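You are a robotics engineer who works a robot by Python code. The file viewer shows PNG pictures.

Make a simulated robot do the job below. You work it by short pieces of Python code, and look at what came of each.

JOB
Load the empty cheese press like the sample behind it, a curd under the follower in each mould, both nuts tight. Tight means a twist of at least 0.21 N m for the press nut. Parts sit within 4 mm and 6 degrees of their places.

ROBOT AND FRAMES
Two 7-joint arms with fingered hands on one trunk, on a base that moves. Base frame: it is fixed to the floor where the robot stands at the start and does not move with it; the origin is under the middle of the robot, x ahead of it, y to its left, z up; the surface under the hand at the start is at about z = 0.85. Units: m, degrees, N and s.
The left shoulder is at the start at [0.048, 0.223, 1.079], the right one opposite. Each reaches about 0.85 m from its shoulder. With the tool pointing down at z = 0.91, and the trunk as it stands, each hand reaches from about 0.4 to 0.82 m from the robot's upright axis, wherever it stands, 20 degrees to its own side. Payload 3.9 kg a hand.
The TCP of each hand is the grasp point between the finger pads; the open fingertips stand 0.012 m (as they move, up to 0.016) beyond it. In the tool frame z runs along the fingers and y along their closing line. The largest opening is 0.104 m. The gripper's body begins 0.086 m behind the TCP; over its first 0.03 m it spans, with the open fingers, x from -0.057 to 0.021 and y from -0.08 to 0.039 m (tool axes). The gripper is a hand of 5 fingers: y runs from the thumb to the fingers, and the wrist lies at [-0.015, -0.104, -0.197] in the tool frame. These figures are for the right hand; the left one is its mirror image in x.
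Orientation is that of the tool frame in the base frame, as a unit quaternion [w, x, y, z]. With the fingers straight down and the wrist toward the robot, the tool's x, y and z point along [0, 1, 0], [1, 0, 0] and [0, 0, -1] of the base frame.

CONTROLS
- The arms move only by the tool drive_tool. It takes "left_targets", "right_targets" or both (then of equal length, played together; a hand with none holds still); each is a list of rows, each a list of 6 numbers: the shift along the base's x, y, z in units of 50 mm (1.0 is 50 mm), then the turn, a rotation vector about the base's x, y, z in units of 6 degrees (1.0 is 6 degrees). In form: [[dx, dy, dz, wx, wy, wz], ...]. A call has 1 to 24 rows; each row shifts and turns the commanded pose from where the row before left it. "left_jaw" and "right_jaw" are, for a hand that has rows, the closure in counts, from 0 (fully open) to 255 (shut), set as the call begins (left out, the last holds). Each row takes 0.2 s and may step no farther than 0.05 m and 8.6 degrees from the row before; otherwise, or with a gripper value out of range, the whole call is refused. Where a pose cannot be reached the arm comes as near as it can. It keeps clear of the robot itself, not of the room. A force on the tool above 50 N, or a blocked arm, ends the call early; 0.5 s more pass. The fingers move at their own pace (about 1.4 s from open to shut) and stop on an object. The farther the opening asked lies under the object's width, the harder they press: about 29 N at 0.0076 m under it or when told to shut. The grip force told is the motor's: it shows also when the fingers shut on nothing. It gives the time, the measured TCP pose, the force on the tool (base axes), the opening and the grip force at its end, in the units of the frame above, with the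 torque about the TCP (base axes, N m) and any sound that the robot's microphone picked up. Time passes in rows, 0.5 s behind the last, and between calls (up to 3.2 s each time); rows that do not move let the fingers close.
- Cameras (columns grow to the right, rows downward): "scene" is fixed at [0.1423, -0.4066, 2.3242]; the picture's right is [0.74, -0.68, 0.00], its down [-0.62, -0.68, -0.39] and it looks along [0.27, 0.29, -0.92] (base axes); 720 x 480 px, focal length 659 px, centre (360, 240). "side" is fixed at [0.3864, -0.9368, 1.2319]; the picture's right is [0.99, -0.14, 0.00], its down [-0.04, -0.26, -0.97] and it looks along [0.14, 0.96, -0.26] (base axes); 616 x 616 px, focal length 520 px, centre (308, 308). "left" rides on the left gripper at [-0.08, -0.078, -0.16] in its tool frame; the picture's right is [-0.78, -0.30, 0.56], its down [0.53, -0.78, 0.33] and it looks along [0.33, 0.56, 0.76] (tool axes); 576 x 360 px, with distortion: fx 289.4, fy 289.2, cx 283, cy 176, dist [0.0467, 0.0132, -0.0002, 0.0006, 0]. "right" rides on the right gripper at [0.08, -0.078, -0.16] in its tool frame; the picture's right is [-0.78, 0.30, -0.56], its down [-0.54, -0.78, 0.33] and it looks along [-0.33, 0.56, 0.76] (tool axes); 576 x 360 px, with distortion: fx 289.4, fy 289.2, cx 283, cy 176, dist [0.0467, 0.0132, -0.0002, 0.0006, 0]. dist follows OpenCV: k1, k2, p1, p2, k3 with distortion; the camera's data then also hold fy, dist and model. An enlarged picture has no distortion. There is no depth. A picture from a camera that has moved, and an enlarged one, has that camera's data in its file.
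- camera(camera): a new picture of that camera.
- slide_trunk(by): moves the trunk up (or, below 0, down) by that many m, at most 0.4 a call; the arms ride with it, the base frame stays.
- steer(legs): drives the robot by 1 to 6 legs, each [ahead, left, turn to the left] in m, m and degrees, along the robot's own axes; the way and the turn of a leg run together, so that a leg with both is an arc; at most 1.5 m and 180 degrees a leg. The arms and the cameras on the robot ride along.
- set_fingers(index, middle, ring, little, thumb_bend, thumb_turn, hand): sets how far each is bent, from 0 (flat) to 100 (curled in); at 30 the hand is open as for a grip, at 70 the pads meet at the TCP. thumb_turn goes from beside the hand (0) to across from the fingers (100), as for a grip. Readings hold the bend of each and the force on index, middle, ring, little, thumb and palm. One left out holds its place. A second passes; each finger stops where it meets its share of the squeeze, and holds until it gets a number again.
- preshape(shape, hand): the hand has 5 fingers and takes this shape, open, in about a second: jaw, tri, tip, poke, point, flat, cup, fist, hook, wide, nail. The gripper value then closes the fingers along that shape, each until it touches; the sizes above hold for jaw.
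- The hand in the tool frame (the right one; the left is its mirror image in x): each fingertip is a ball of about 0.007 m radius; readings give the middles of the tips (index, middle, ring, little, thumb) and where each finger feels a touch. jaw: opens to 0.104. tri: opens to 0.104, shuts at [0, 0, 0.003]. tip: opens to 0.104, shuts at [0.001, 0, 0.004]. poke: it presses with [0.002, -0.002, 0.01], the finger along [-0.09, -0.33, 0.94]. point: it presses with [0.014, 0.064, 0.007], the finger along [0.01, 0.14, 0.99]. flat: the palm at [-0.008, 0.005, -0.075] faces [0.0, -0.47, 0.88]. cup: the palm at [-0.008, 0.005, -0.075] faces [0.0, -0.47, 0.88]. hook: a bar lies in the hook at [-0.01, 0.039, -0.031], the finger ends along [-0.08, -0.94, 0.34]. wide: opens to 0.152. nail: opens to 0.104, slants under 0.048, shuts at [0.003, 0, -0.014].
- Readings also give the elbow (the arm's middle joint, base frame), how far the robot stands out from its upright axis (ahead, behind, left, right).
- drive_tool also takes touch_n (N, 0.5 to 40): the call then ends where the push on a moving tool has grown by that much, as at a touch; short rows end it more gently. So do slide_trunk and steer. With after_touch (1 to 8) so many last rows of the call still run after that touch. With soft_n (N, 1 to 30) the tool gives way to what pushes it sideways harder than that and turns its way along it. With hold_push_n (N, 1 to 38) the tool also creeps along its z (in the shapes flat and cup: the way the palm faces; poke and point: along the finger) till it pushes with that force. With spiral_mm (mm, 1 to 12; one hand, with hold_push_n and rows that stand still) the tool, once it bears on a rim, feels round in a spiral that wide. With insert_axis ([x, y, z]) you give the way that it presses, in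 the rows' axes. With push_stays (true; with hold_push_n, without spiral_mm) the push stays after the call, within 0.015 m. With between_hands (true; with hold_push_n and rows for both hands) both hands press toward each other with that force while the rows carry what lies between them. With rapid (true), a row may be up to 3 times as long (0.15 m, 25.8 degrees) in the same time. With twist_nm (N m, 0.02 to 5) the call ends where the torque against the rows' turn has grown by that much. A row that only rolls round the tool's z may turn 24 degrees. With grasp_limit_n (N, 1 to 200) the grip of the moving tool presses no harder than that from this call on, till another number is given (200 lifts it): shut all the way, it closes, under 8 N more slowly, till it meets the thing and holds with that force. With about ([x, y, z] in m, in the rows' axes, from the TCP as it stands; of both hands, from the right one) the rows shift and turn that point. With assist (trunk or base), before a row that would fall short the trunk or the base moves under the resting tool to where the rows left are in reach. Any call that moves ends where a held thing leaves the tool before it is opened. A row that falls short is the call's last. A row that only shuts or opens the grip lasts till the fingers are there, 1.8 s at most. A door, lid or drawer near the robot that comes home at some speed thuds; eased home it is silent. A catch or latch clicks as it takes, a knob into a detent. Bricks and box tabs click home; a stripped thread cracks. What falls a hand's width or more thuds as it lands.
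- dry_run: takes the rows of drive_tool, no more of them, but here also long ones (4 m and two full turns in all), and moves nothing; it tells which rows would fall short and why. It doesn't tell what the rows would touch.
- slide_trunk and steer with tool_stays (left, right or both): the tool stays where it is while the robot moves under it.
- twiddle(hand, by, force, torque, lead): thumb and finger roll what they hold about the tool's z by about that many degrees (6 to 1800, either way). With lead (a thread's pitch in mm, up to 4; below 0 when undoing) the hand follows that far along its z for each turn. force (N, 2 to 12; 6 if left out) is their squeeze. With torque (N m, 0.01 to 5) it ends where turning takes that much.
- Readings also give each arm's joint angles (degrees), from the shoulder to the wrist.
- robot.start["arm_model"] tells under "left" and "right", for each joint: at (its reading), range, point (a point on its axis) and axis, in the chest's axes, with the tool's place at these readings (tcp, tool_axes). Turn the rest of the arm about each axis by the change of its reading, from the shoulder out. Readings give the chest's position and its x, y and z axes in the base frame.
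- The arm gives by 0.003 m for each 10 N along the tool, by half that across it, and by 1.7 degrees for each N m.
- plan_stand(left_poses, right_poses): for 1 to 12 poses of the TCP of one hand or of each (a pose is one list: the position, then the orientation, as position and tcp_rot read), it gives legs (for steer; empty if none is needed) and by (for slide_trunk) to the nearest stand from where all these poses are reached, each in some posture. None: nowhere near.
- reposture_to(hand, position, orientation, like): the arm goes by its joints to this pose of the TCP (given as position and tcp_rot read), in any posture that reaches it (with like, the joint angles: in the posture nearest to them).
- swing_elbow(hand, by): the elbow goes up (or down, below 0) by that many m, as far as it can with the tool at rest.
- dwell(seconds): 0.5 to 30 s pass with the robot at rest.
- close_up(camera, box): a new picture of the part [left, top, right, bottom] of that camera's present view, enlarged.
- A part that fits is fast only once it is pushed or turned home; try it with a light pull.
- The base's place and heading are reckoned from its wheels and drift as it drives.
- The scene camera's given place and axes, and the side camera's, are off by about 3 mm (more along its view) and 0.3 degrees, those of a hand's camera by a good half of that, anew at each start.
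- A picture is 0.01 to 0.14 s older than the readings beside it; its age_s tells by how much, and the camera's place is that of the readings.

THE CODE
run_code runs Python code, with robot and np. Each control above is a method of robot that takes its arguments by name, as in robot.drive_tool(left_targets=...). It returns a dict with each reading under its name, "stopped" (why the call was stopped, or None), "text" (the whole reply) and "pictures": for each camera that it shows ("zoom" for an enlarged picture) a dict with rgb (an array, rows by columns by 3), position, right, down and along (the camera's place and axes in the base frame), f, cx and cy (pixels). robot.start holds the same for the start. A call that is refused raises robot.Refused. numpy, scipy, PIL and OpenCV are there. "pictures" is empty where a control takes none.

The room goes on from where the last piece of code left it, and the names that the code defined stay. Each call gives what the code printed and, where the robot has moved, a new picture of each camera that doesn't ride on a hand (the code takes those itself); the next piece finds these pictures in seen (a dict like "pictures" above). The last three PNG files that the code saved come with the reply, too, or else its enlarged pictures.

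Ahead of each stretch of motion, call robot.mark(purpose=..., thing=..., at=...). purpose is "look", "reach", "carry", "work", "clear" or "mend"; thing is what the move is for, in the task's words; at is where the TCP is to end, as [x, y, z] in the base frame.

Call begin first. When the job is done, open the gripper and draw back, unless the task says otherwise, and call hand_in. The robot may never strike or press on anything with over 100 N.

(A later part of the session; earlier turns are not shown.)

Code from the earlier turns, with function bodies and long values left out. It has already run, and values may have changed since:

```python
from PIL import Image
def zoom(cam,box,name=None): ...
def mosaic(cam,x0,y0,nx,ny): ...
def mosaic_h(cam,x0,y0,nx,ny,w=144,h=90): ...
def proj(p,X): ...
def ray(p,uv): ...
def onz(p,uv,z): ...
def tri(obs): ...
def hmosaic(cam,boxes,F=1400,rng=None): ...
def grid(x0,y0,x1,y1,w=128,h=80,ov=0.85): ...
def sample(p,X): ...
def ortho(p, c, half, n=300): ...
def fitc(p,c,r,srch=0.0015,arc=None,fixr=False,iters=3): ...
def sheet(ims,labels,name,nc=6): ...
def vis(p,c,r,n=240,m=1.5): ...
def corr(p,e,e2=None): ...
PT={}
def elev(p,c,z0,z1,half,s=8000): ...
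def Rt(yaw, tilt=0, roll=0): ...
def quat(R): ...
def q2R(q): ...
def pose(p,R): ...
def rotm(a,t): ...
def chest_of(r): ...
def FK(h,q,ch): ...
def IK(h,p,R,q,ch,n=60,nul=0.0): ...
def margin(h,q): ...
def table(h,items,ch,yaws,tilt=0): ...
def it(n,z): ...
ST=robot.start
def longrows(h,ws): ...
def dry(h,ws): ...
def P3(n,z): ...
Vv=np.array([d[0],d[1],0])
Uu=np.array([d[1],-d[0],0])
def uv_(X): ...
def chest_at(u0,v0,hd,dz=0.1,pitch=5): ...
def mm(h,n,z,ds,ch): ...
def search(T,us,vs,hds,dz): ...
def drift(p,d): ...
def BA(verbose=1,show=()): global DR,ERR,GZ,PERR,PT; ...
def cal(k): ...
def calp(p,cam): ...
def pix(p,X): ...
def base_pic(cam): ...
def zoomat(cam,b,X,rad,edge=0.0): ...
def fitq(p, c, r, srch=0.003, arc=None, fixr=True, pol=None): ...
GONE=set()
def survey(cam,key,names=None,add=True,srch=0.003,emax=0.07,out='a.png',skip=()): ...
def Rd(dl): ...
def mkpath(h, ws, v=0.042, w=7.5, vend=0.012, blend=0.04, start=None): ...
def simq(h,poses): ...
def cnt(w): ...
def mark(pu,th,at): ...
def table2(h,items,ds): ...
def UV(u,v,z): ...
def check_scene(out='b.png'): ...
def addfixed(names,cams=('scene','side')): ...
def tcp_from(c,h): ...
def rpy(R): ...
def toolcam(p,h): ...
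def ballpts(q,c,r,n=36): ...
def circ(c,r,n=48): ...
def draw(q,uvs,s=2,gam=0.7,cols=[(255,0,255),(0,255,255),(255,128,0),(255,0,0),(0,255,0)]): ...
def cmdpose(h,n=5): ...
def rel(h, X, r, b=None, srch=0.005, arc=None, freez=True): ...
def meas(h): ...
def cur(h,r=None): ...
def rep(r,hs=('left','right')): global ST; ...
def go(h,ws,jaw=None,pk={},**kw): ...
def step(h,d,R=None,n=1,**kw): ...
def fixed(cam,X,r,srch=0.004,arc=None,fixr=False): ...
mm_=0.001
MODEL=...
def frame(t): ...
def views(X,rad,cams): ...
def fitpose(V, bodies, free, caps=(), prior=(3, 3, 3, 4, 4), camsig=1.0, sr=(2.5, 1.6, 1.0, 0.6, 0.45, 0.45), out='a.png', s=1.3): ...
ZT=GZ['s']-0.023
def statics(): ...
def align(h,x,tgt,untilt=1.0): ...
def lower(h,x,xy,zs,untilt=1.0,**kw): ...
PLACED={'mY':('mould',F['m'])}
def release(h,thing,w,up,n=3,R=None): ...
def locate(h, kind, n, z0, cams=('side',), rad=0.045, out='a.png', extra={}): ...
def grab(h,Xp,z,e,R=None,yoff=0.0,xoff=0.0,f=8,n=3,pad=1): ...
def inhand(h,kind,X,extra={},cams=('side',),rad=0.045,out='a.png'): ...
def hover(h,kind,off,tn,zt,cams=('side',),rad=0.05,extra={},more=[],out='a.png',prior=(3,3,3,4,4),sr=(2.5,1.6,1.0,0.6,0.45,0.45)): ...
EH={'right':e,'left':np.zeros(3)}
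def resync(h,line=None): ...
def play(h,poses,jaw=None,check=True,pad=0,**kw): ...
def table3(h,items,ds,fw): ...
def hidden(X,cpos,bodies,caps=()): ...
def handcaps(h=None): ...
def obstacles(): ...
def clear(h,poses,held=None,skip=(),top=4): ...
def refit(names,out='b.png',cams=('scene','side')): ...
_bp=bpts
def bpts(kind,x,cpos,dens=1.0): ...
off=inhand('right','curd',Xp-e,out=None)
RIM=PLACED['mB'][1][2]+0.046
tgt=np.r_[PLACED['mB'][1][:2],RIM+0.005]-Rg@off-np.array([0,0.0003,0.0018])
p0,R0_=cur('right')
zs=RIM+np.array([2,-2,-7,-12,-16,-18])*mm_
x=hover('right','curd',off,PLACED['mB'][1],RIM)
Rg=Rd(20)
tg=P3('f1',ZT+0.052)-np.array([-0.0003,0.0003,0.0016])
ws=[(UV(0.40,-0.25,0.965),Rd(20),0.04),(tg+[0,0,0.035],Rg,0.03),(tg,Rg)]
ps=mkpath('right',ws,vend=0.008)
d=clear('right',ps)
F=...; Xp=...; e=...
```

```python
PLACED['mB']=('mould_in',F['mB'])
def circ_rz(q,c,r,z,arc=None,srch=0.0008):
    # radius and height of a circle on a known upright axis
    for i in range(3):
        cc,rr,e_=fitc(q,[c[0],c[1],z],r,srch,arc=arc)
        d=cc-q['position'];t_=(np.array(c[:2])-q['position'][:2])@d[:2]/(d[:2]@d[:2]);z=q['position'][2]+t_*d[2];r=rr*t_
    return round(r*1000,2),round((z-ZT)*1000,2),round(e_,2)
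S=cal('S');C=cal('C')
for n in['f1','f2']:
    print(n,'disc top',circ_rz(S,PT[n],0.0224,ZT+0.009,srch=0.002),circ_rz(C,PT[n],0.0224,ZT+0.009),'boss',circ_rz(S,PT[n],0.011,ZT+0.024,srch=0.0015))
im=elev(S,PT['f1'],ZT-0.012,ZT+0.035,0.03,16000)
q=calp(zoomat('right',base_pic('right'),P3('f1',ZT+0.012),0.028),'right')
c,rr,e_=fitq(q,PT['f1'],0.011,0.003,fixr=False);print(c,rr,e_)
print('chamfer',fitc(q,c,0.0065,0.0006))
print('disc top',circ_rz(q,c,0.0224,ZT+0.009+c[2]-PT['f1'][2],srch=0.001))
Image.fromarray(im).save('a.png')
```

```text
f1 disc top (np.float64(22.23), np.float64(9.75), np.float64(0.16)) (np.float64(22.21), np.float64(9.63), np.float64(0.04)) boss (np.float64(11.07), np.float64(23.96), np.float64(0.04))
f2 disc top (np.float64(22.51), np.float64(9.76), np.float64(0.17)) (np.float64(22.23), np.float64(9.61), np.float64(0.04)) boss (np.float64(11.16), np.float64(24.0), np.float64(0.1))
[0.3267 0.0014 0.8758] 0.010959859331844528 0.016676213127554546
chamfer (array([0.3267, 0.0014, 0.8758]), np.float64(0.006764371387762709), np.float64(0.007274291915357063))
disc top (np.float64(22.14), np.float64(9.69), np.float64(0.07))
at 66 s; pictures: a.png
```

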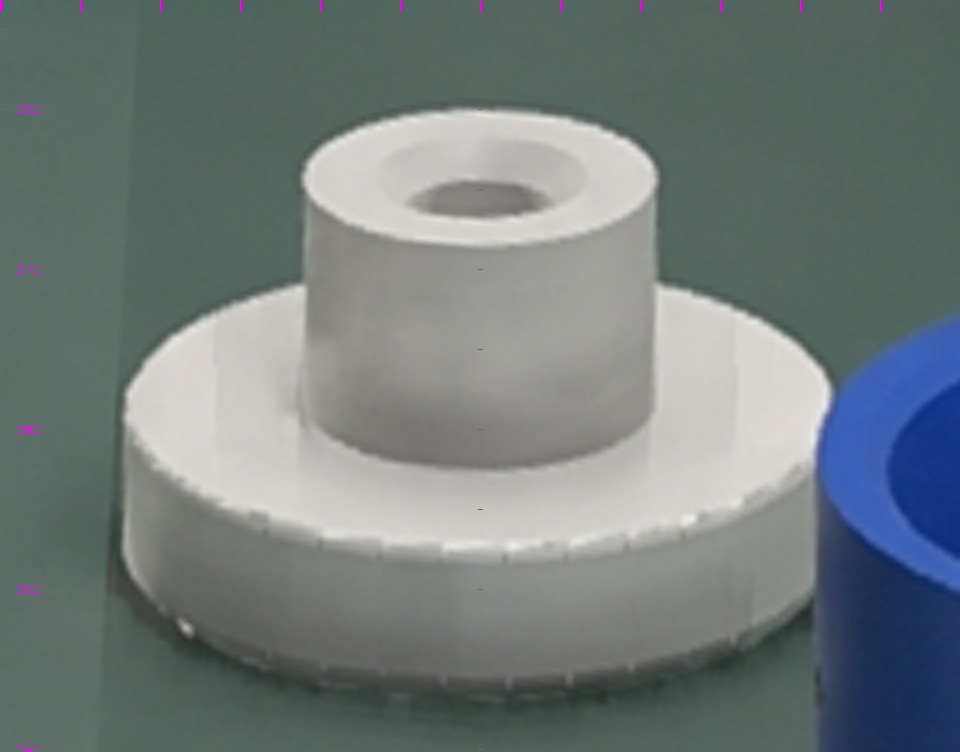

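```python
MODEL['foll']=dict(solid=[(22.2,0,10),(11,10,24)],circ=[(11,24),(6.76,24),(22.1,9.65),(22.0,0.4)],side=[(22.2,1.5,8.5),(11,11,23.5)])
Xp,e=locate('right','foll','f1',ZT,cams=('side',),rad=0.035,out=None);EH['right']=e
r=grab('right',Xp,ZT+0.0243,e,yoff=0.0,f=9)
off=inhand('right','foll',Xp-e,rad=0.035)
```

```text
fit p [0.327  0.0016 0.8518] tilt(rx,ry) [ 0. -0.] sd [0.04 0.25 0.09 0.01 0.01]
 cam shift {'right': array([0.16, 0.26, 0.23])}
 part moved [-0.02  0.01  0.01] true TCP [0.3273 0.0014 0.9035] -cmd [-0.04  0.07  1.3 ] rpy [-0.24  0.35 19.57]
3 rows t 67.5 stopped: None
 right p [0.3282 0.0005 0.8767] -cmd [ 1.1 -1.   1.9] rpy [-0.24  0.27 19.46] F [-0.3, -0.2, -0.5] T [0.01, 0.0, 0.01] w 0.0435 g 0.1 [0.1, 0.0, 0.1, 0.1, 0.1, 0.0] 
   q [67.3, 25.5, -87.4, 115.6, -145.6, 74.3, -116.6] tips [[0.008, 0.0278, 0.0043], [-0.0092, 0.0285, 0.004], [-0.0003, -0.0288, 0.0038]]
1 rows t 69.7 stopped: None
 right p [0.3282 0.0008 0.8765] -cmd [ 1.1 -0.7  1.7] rpy [-0.24  0.27 19.46] F [0.0, -0.1, -0.6] T [0.0, -0.02, 0.0] w 0.014 g 6.7 [3.6, 3.1, 0.1, 0.0, 6.3, 0.0] 
   q [67.3, 25.5, -87.4, 115.5, -145.7, 74.3, -116.6] tips [[0.0093, 0.0095, 0.0043], [-0.0091, 0.0132, 0.0026], [0.0, -0.0178, 0.0027]]
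 fit p [ 0.3281 -0.0007  0.8507] tilt(rx,ry) [ 1.62 -1.24] sd [0.27 0.17 0.4  0.5  0.36]
 cam shift {'right': array([-0.,  0., -0.])}
 origin in tool [-0.63 -0.04 25.82]
at 70 s; pictures: scene, side, a.png
```

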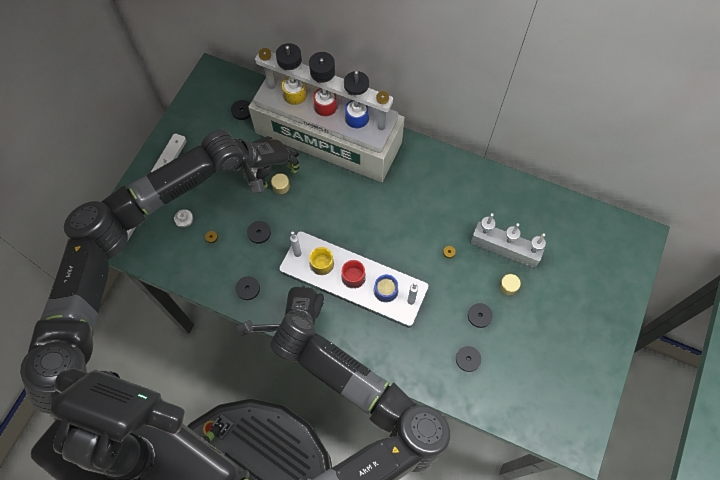

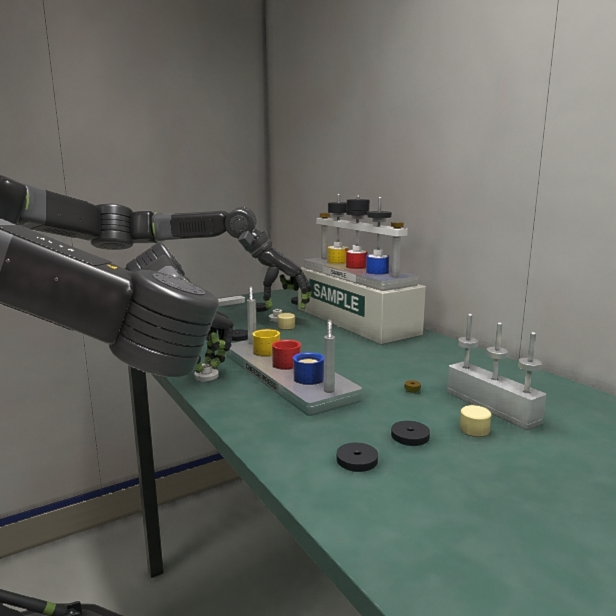

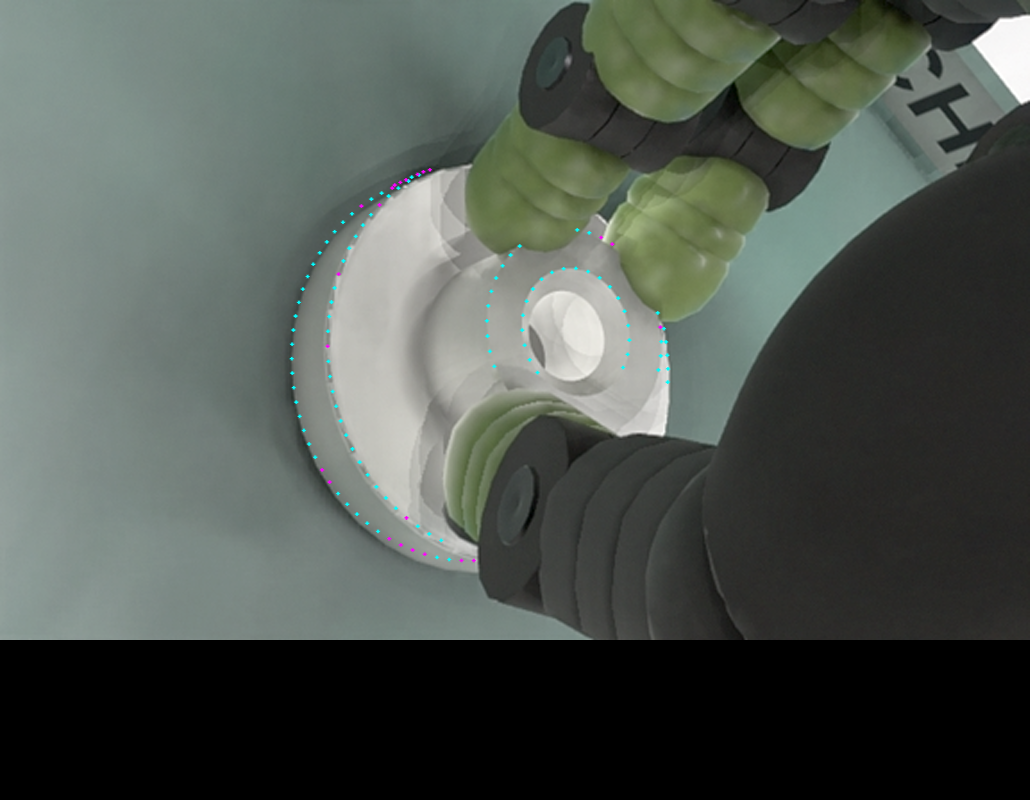

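```python
GONE.add('f1');off=np.array([-0.001,-0.001,0.025])
Rg=Rd(20);tgt=np.r_[PLACED['mB'][1][:2],RIM+0.005]-Rg@off-np.array([-0.0005,0.0,0.0015])
p0,R0_=cur('right')
ws=[(np.r_[p0[:2],0.962],Rg,0.04),(np.r_[tgt[:2],0.965],Rg,0.02),(tgt,Rg)]
ps=mkpath('right',ws,vend=0.007);d=clear('right',ps,held=(off,off-[0,0,0.01],0.0222),skip=('mB',))
if d>0.008:
    mark('carry','follower',tgt-[0,0,0.015]);r=play('right',ps)
    x=hover('right','foll',off,PLACED['mB'][1],RIM,rad=0.042,sr=(3,2.5,1.6,1.0,0.6,0.45,0.45))
```

```text
clearance [('postRs', 17, 'hand', 9), ('postR', 17, 'hand', 10), ('mR0', 26, 'held', 6), ('base', 42, 'held', 10)] margins ((19, 7), np.float64(0.0002))
11 rows t 72.3 stopped: None
 right p [ 0.5109 -0.0854  0.9404] -cmd [ 0.6  0.6 -1.8] rpy [-0.24  0.27 19.46] F [0.3, -0.3, -1.0] T [0.0, 0.01, 0.02] w 0.0113 g 6.9 [3.7, 2.3, 0.0, 0.2, 6.0, 0.0] 
   q [76.4, 37.0, -78.2, 92.7, -118.8, 60.0, -151.6] tips [[0.0087, 0.0096, 0.0053], [-0.0089, 0.0117, 0.0042], [0.0, -0.0178, 0.0027]]
 fit p [ 0.5101 -0.0883  0.9176] tilt(rx,ry) [-2.35 -1.04] sd [0.06 0.07 0.05 0.2  0.16]
 cam shift {'right': array([0.75, 0.09, 1.93])}
 origin - target [ 0.41 -0.84  3.87]
at 72 s; pictures: scene, side, a.png
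```

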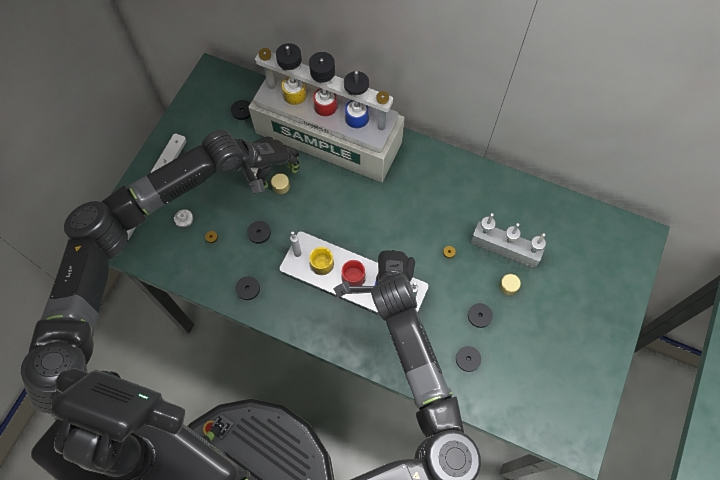

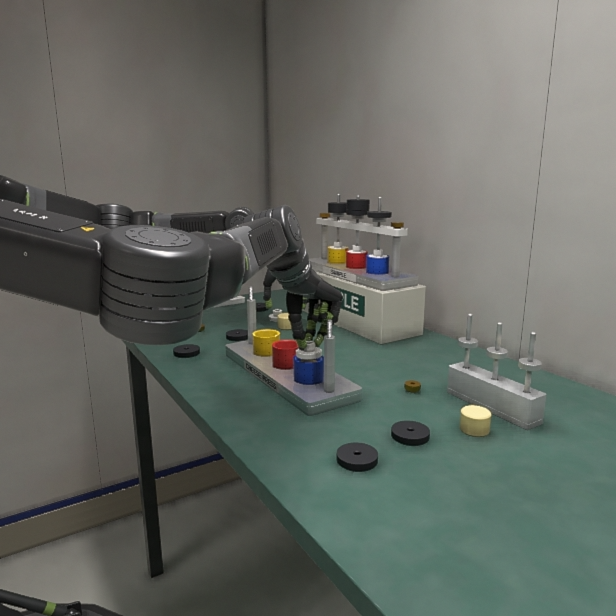

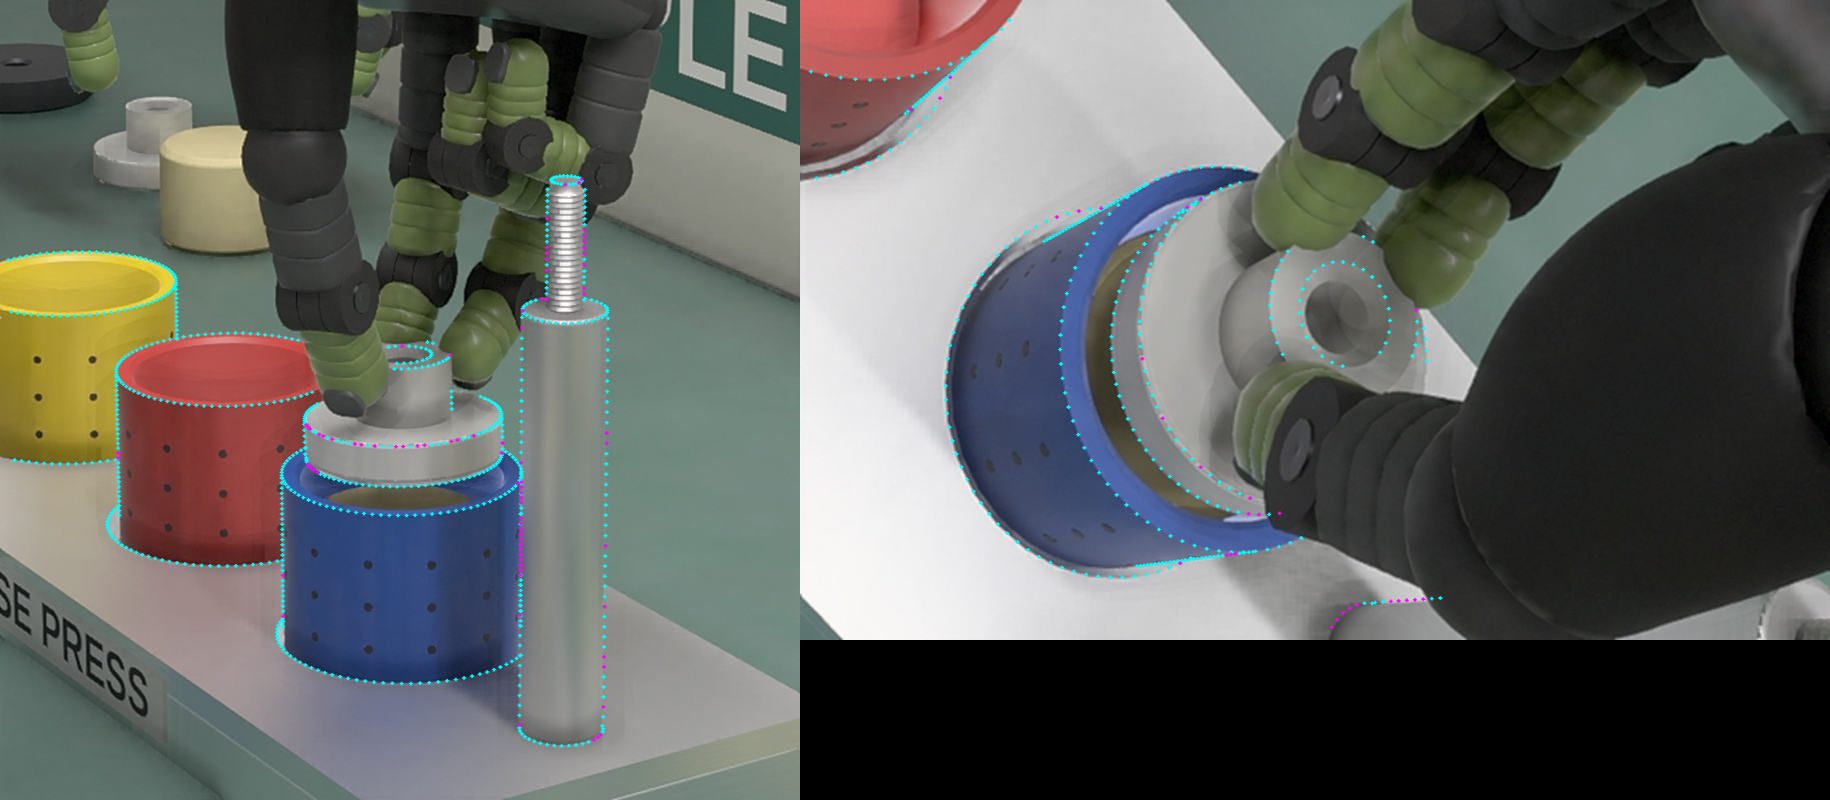

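```python
zs=RIM+np.array([3,0.5,-3,-6.5,-9,-10.5,-11.5])*mm_
r=lower('right',x,PLACED['mB'][1][:3]+[0.0002,0.0001,0],zs,touch_n=3,untilt=0.9)
MODEL['foll_in']=dict(solid=[(22.2,0,10),(11,10,24)],circ=[(11,24),(6.76,24),(22.1,9.65)],side=[(11,11,23.5)])
x=hover('right','foll_in',off,PLACED['mB'][1],RIM,rad=0.042)
```

```text
7 rows t 74.0 stopped: None
 right p [ 0.5116 -0.0858  0.9284] -cmd [1.1 0.2 1.5] rpy [ 2.23 -0.53 19.56] F [0.4, 0.0, 2.8] T [0.0, 0.02, 0.01] w 0.0122 g 9.0 [4.8, 4.5, 0.1, 0.1, 8.3, 0.1] 
   q [74.3, 37.6, -77.8, 91.8, -117.9, 56.8, -152.3] tips [[0.0085, 0.0097, 0.0039], [-0.0089, 0.0116, 0.0028], [0.0, -0.0178, 0.0027]]
 fit p [ 0.5097 -0.0868  0.9039] tilt(rx,ry) [ 0.61 -0.24] sd [0.08 0.11 0.06 0.28 0.2 ]
 cam shift {'right': array([0.35, 0.12, 1.24])}
 origin - target [-0.04  0.67 -9.86]
at 74 s; pictures: scene, side, a.png
```

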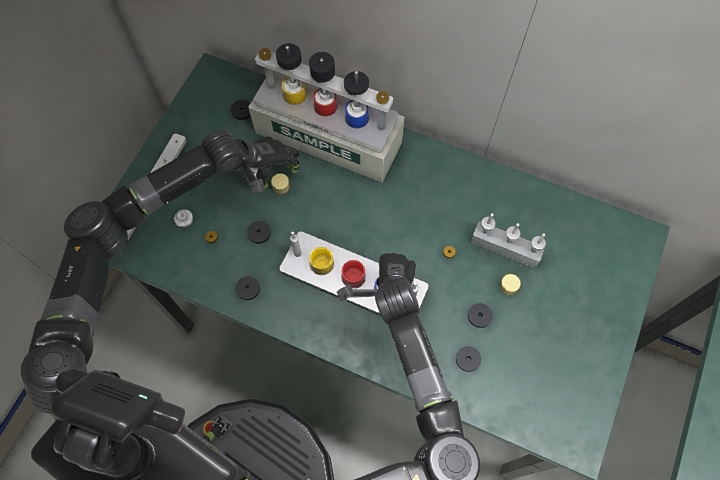

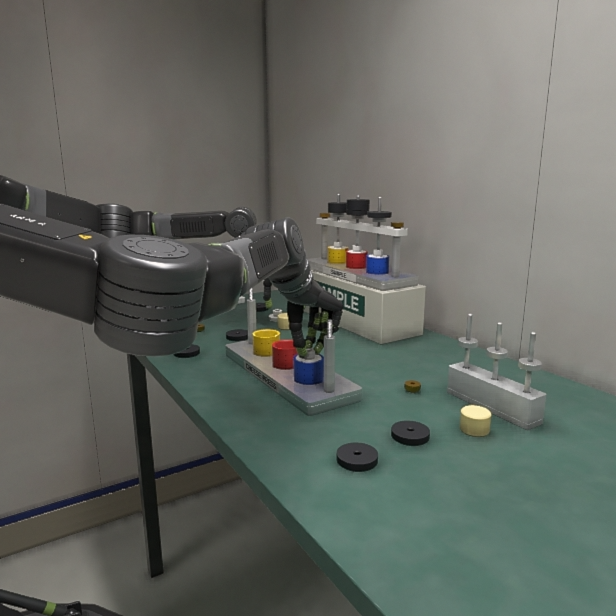

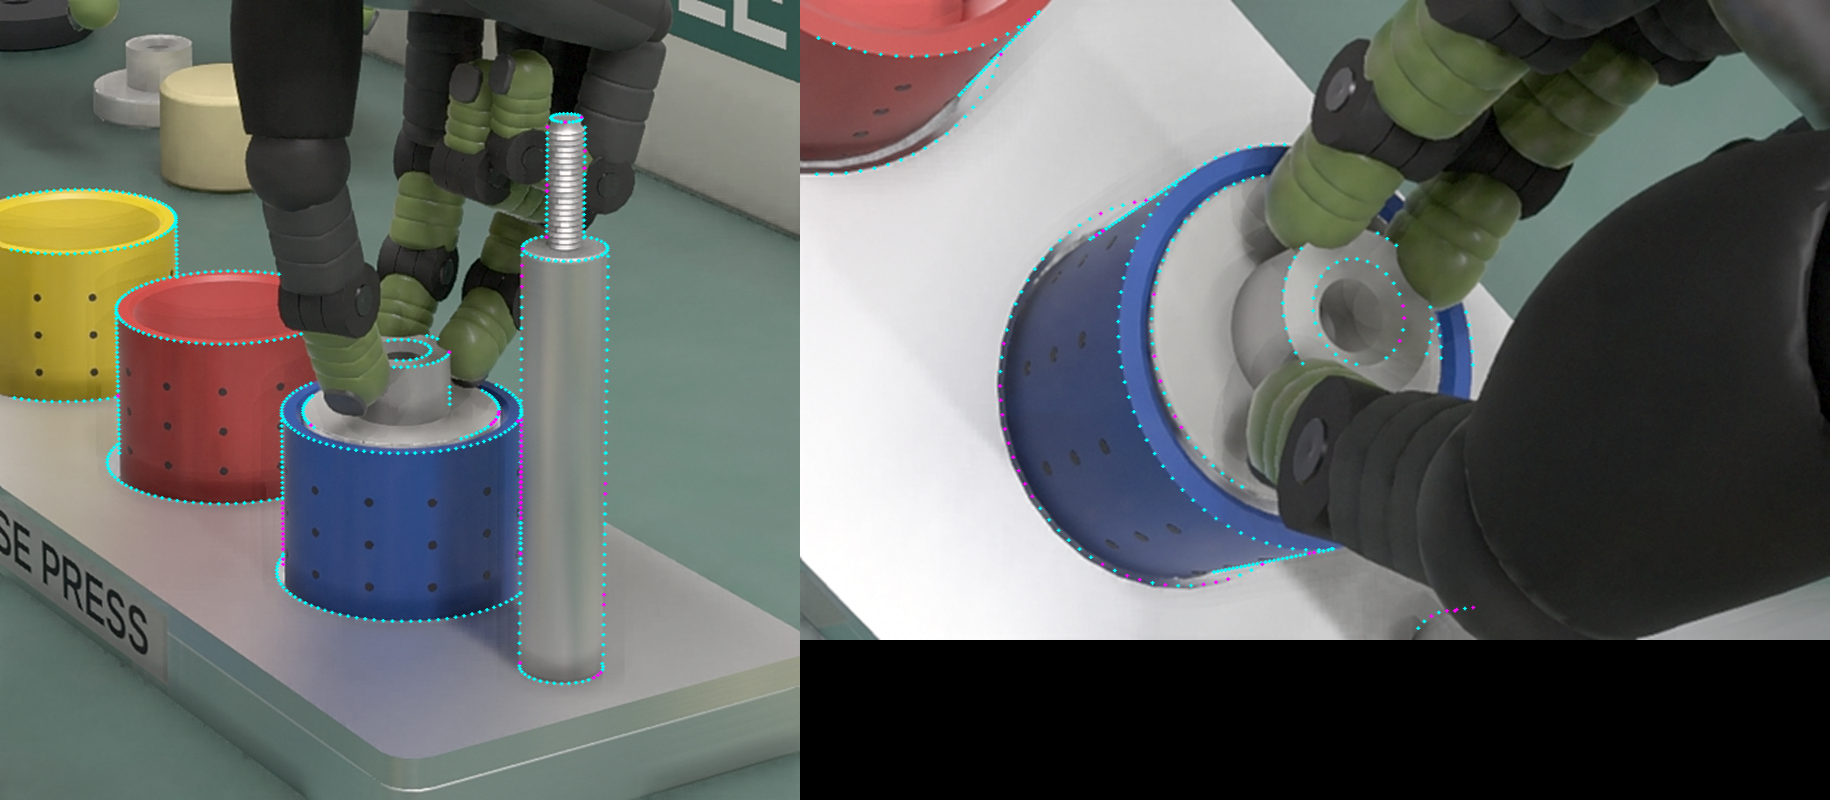

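```python
PLACED['fB']=('foll_in',x);PLACED['fB'][1][3:]=0
r=release('right','follower',0.040,0.03,R=Rd(18))
tg=UV(0.43,-0.515,0.97)
ws=[(UV(0.43,-0.286,1.03),Rd(10),0.03),(UV(0.43,-0.42,1.03),Rd(-25),0.04),(tg,Rd(-40))]
ps=mkpath('right',ws,vend=0.012);d=clear('right',ps)
if d>0.008:
    mark('reach','curd',tg);r=play('right',ps,jaw=cnt(0.058))
    Xp,e=locate('left','curd','cL',ZT,cams=('scene',))
```

```text
4 rows t 76.2 stopped: None
 right p [ 0.5104 -0.0873  0.9574] -cmd [-0.1 -1.3  0.5] rpy [-0.25  0.27 17.72] F [0.6, -0.1, -0.7] T [0.0, -0.02, -0.02] w 0.04 g 0.1 [0.1, 0.1, 0.1, 0.1, 0.0, 0.0] 
   q [77.7, 37.3, -77.6, 93.9, -119.0, 62.1, -148.9] tips [[0.0085, 0.0271, 0.0046], [-0.0083, 0.0269, 0.0038], [0.0, -0.0275, 0.0027]]
 clearance [('postRs', 16, 'hand', 0), ('fB1', 29, 'hand', 0), ('postR', 31, 'hand', 0), ('mB0', 40, 'hand', 0)] margins ((25, 7), np.float64(0.0003))
11 rows t 78.9 stopped: None
 right p [ 0.6007 -0.3015  0.9686] -cmd [ 0.4 -1.8 -1.4] rpy [  0.04   0.25 -40.54] F [0.3, -0.1, -0.8] T [-0.02, 0.0, 0.0] w 0.0567 g 0.0 [0.1, 0.0, 0.0, 0.0, 0.1, 0.1] 
   q [79.7, 49.3, -77.3, 86.3, -131.9, 78.7, -111.2] tips [[0.0091, 0.0355, 0.0044], [-0.0081, 0.0367, 0.0039], [0.0002, -0.0372, 0.0038]]
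 fit p [0.5097 0.2944 0.8518] tilt(rx,ry) [-0.  0.] sd [0.04 0.07 0.1  0.01 0.01]
 cam shift {'left': array([-2.12,  1.14,  0.2 ])}
 part moved [-0.04 -0.04  0.  ] true TCP [0.5101 0.2935 0.9117] -cmd [-1.09 -0.72  1.75] rpy [ -0.24   0.16 -30.2 ]
at 79 s; pictures: scene, side, a.png
```

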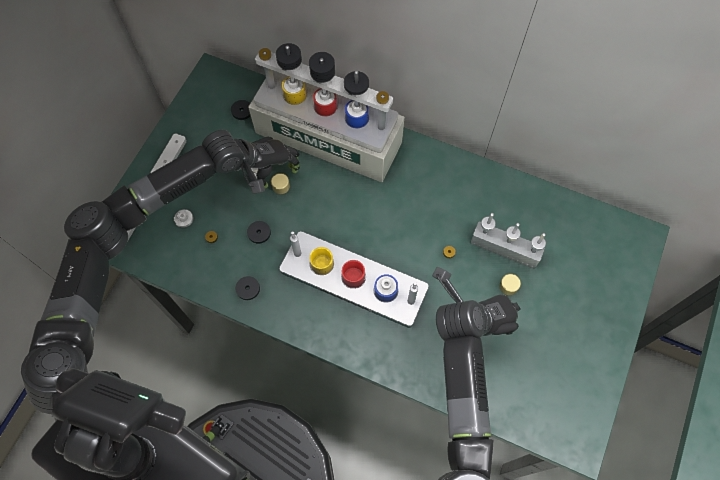

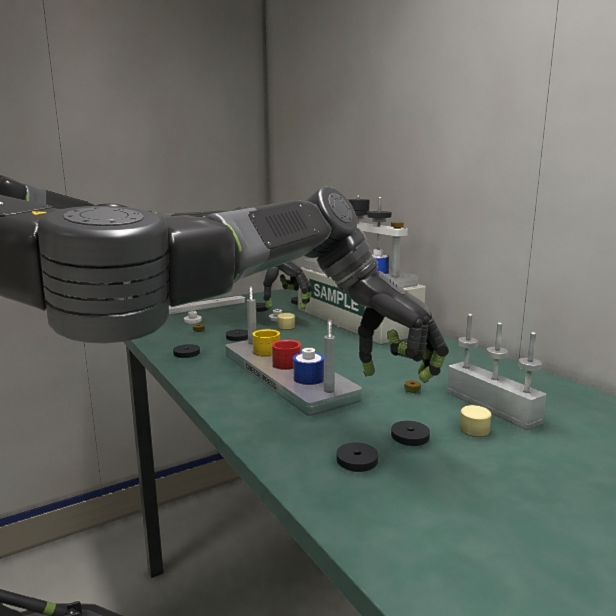

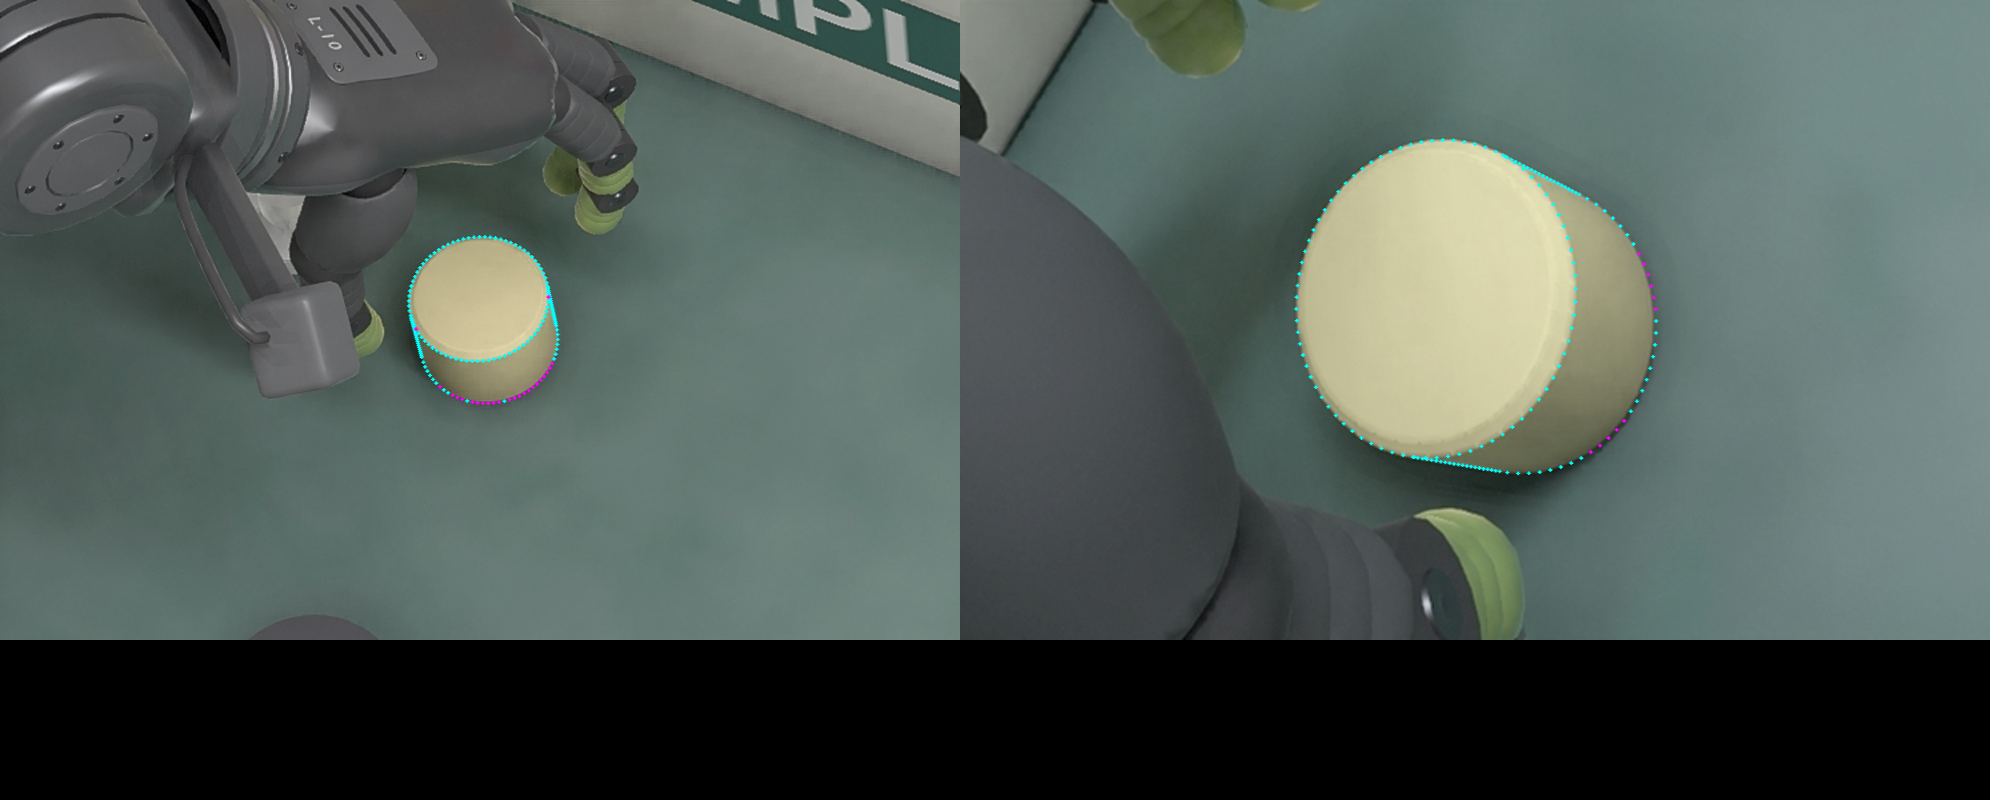

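```python
EH['left']=e
mark('reach','curd',P3('cL',0.8815))
r=grab('left',Xp,0.8815,e,yoff=0.001,f=6)
off=inhand('left','curd',Xp-e,out='b.png')
assert ST['left_grasp_force']>4 and np.abs(off[:2]).max()<0.004
GONE.add('cL');off[2]=np.clip(off[2],0.029,0.031)
Rg=Rd(-30);tgt=np.r_[PLACED['mY'][1][:2],RIM+0.005]-Rg@off-np.array([-0.0018,0.0,0.002])
p0,R0_=cur('left')
ws=[(np.r_[p0[:2],1.0],Rg,0.05),(UV(0.47,-0.10,1.05),Rg,0.03),(np.r_[tgt[:2],1.03],Rg,0.03),(tgt,Rg)]
ws=[(np.r_[p0[:2],1.04],Rg,0.07),(np.r_[tgt[:2],1.05],Rg,0.04),(tgt,Rg)]
ps=mkpath('left',ws,vend=0.007);d=clear('left',ps,held=(off,off-[0,0,0.032],0.0215),skip=('mY',))
if d>0.008:
    mark('carry','curd',tgt-[0,0,0.02]);r=play('left',ps)
    x=hover('left','curd',off,PLACED['mY'][1],RIM)
```

```text
3 rows t 79.9 stopped: None
 left p [0.5098 0.2945 0.8801] -cmd [-2.  -0.5  0.3] rpy [ -0.09   0.08 -30.1 ] F [0.5, 0.5, 0.1] T [-0.03, 0.01, 0.0] w 0.0681 g 0.0 [0.0, 0.0, 0.0, 0.1, 0.0, 0.1] 
   q [66.0, 37.1, -63.5, 63.5, 66.3, -53.0, 2.1] tips [[-0.0087, 0.0391, 0.0046], [0.008, 0.0401, 0.0058], [0.0, -0.0411, 0.0026]]
1 rows t 81.7 stopped: None
 left p [0.5099 0.2946 0.8804] -cmd [-1.9 -0.4  0.6] rpy [ -0.09   0.08 -30.1 ] F [0.3, 0.1, 0.1] T [0.01, 0.0, -0.01] w 0.0367 g 3.5 [1.2, 0.7, 0.0, 0.0, 1.8, 0.0] 
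   q [66.1, 37.2, -63.5, 63.5, 66.3, -53.0, 2.1] tips [[-0.0094, 0.0217, 0.0045], [0.0095, 0.0228, 0.0035], [0.0004, -0.0316, 0.0027]]
 fit p [0.5073 0.294  0.8491] tilt(rx,ry) [-1.2   5.78] sd [0.16 0.16 0.29 0.33 0.24]
 cam shift {'left': array([0., 0., 0.])}
 origin in tool [ 0.08 -5.03 31.14]
Traceback (most recent call last):
  File "code53", line 6, in <module>
    assert ST['left_grasp_force']>4 and np.abs(off[:2]).max()<0.004
           ^^^^^^^^^^^^^^^^^^^^^^^^^^^^^^^^^^^^^^^^^^^^^^^^^^^^^^^^
AssertionError
at 82 s; pictures: scene, side, b.png
```

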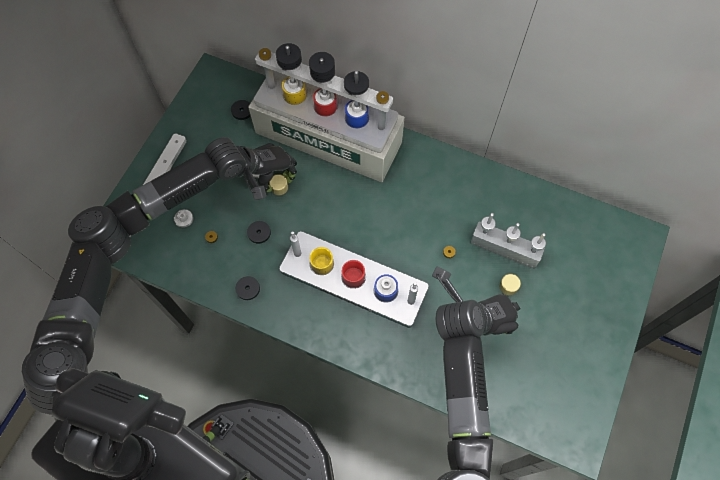

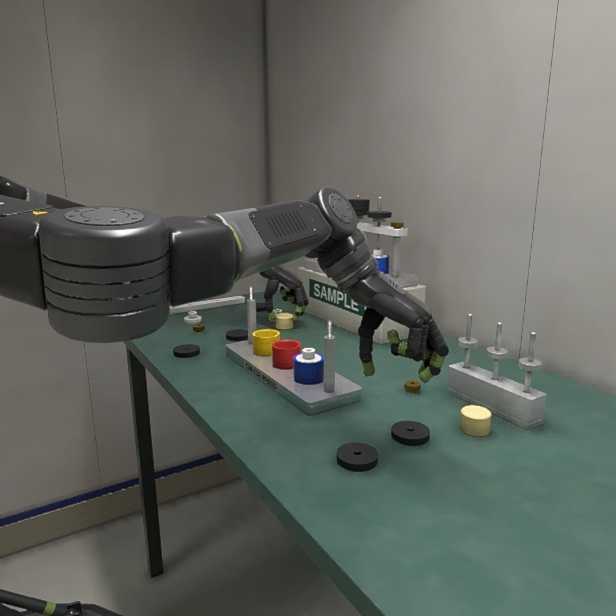

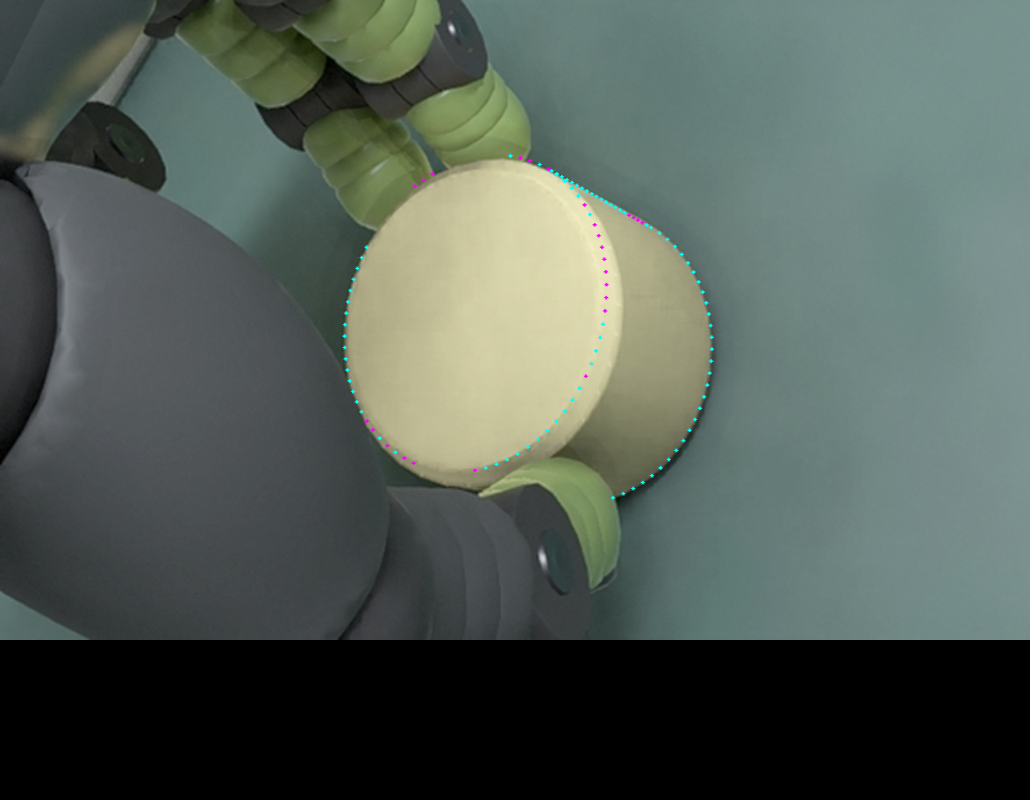

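```python
r=step('left',[0,0,0],jaw=255,grasp_limit_n=6)
def guess(h,z):
    T=np.array(ST[h+'_fingertips']);p,R=cur(h);X=p+R@np.array([0,((T[0,1]+T[1,1])/2+T[4,1])/2+0.001,0]);X[2]=z;return X
off=inhand('left','curd',guess('left',ZT-0.002),out='b.png')
assert ST['left_grasp_force']>4 and np.abs(off[:2]).max()<0.006
GONE.add('cL');off[2]=np.clip(off[2],0.029,0.031)
Rg=Rd(-30);tgt=np.r_[PLACED['mY'][1][:2],RIM+0.005]-Rg@off-np.array([-0.0018,0.0,0.002])
p0,R0_=cur('left')
ws=[(np.r_[p0[:2],1.04],Rg,0.07),(np.r_[tgt[:2],1.05],Rg,0.04),(tgt,Rg)]
ps=mkpath('left',ws,vend=0.007);d=clear('left',ps,held=(off,off-[0,0,0.032],0.0215),skip=('mY',))
if d>0.008:
    mark('carry','curd',tgt-[0,0,0.02]);r=play('left',ps)
    x=hover('left','curd',off,PLACED['mY'][1],RIM)
```

```text
1 rows t 82.4 stopped: None
 left p [0.5098 0.2946 0.8804] -cmd [-2.  -0.4  0.6] rpy [  0.    0.  -30.1] F [-0.9, -0.2, 0.4] T [0.02, 0.03, 0.02] w 0.036 g 4.9 [2.0, 2.7, 0.0, 0.1, 4.4, 0.0] 
   q [66.1, 37.2, -63.5, 63.5, 66.3, -53.0, 2.1] tips [[-0.0075, 0.023, 0.0046], [0.0084, 0.0219, 0.004], [0.0, -0.0315, 0.0035]]
 fit p [0.5094 0.2935 0.85  ] tilt(rx,ry) [-0.15 -0.45] sd [0.19 0.13 0.3  0.19 0.24]
 cam shift {'left': array([-0.,  0., -0.])}
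 origin in tool [-0.25 -2.88 30.3 ]
 clearance [('postLs', 25, 'hand', 14), ('postL', 27, 'hand', 14), ('mR0', 31, 'held', 14), ('f3', 33, 'held', 0)] margins ((34, 6), np.float64(0.0002))
15 rows t 86.8 stopped: None
 left p [0.4491 0.0627 0.947 ] -cmd [-1.1 -0.  -0. ] rpy [  0.    0.  -30.1] F [1.1, 0.3, -0.4] T [-0.01, 0.01, 0.01] w 0.0344 g 6.0 [2.5, 3.4, 0.1, 0.0, 6.0, 0.0] 
   q [72.2, 29.3, -72.9, 98.5, 47.8, -73.4, 47.1] tips [[-0.0083, 0.0224, 0.0043], [0.0095, 0.021, 0.0036], [-0.0005, -0.0302, 0.0029]]
 fit p [0.4448 0.0624 0.9191] tilt(rx,ry) [-1.31 -0.81] sd [0.06 0.08 0.05 0.13 0.16]
 cam shift {'left': array([-1.52,  1.68,  1.25])}
 origin - target [-0.74 -0.4   5.41]
at 87 s; pictures: scene, side, b.png, a.png
```

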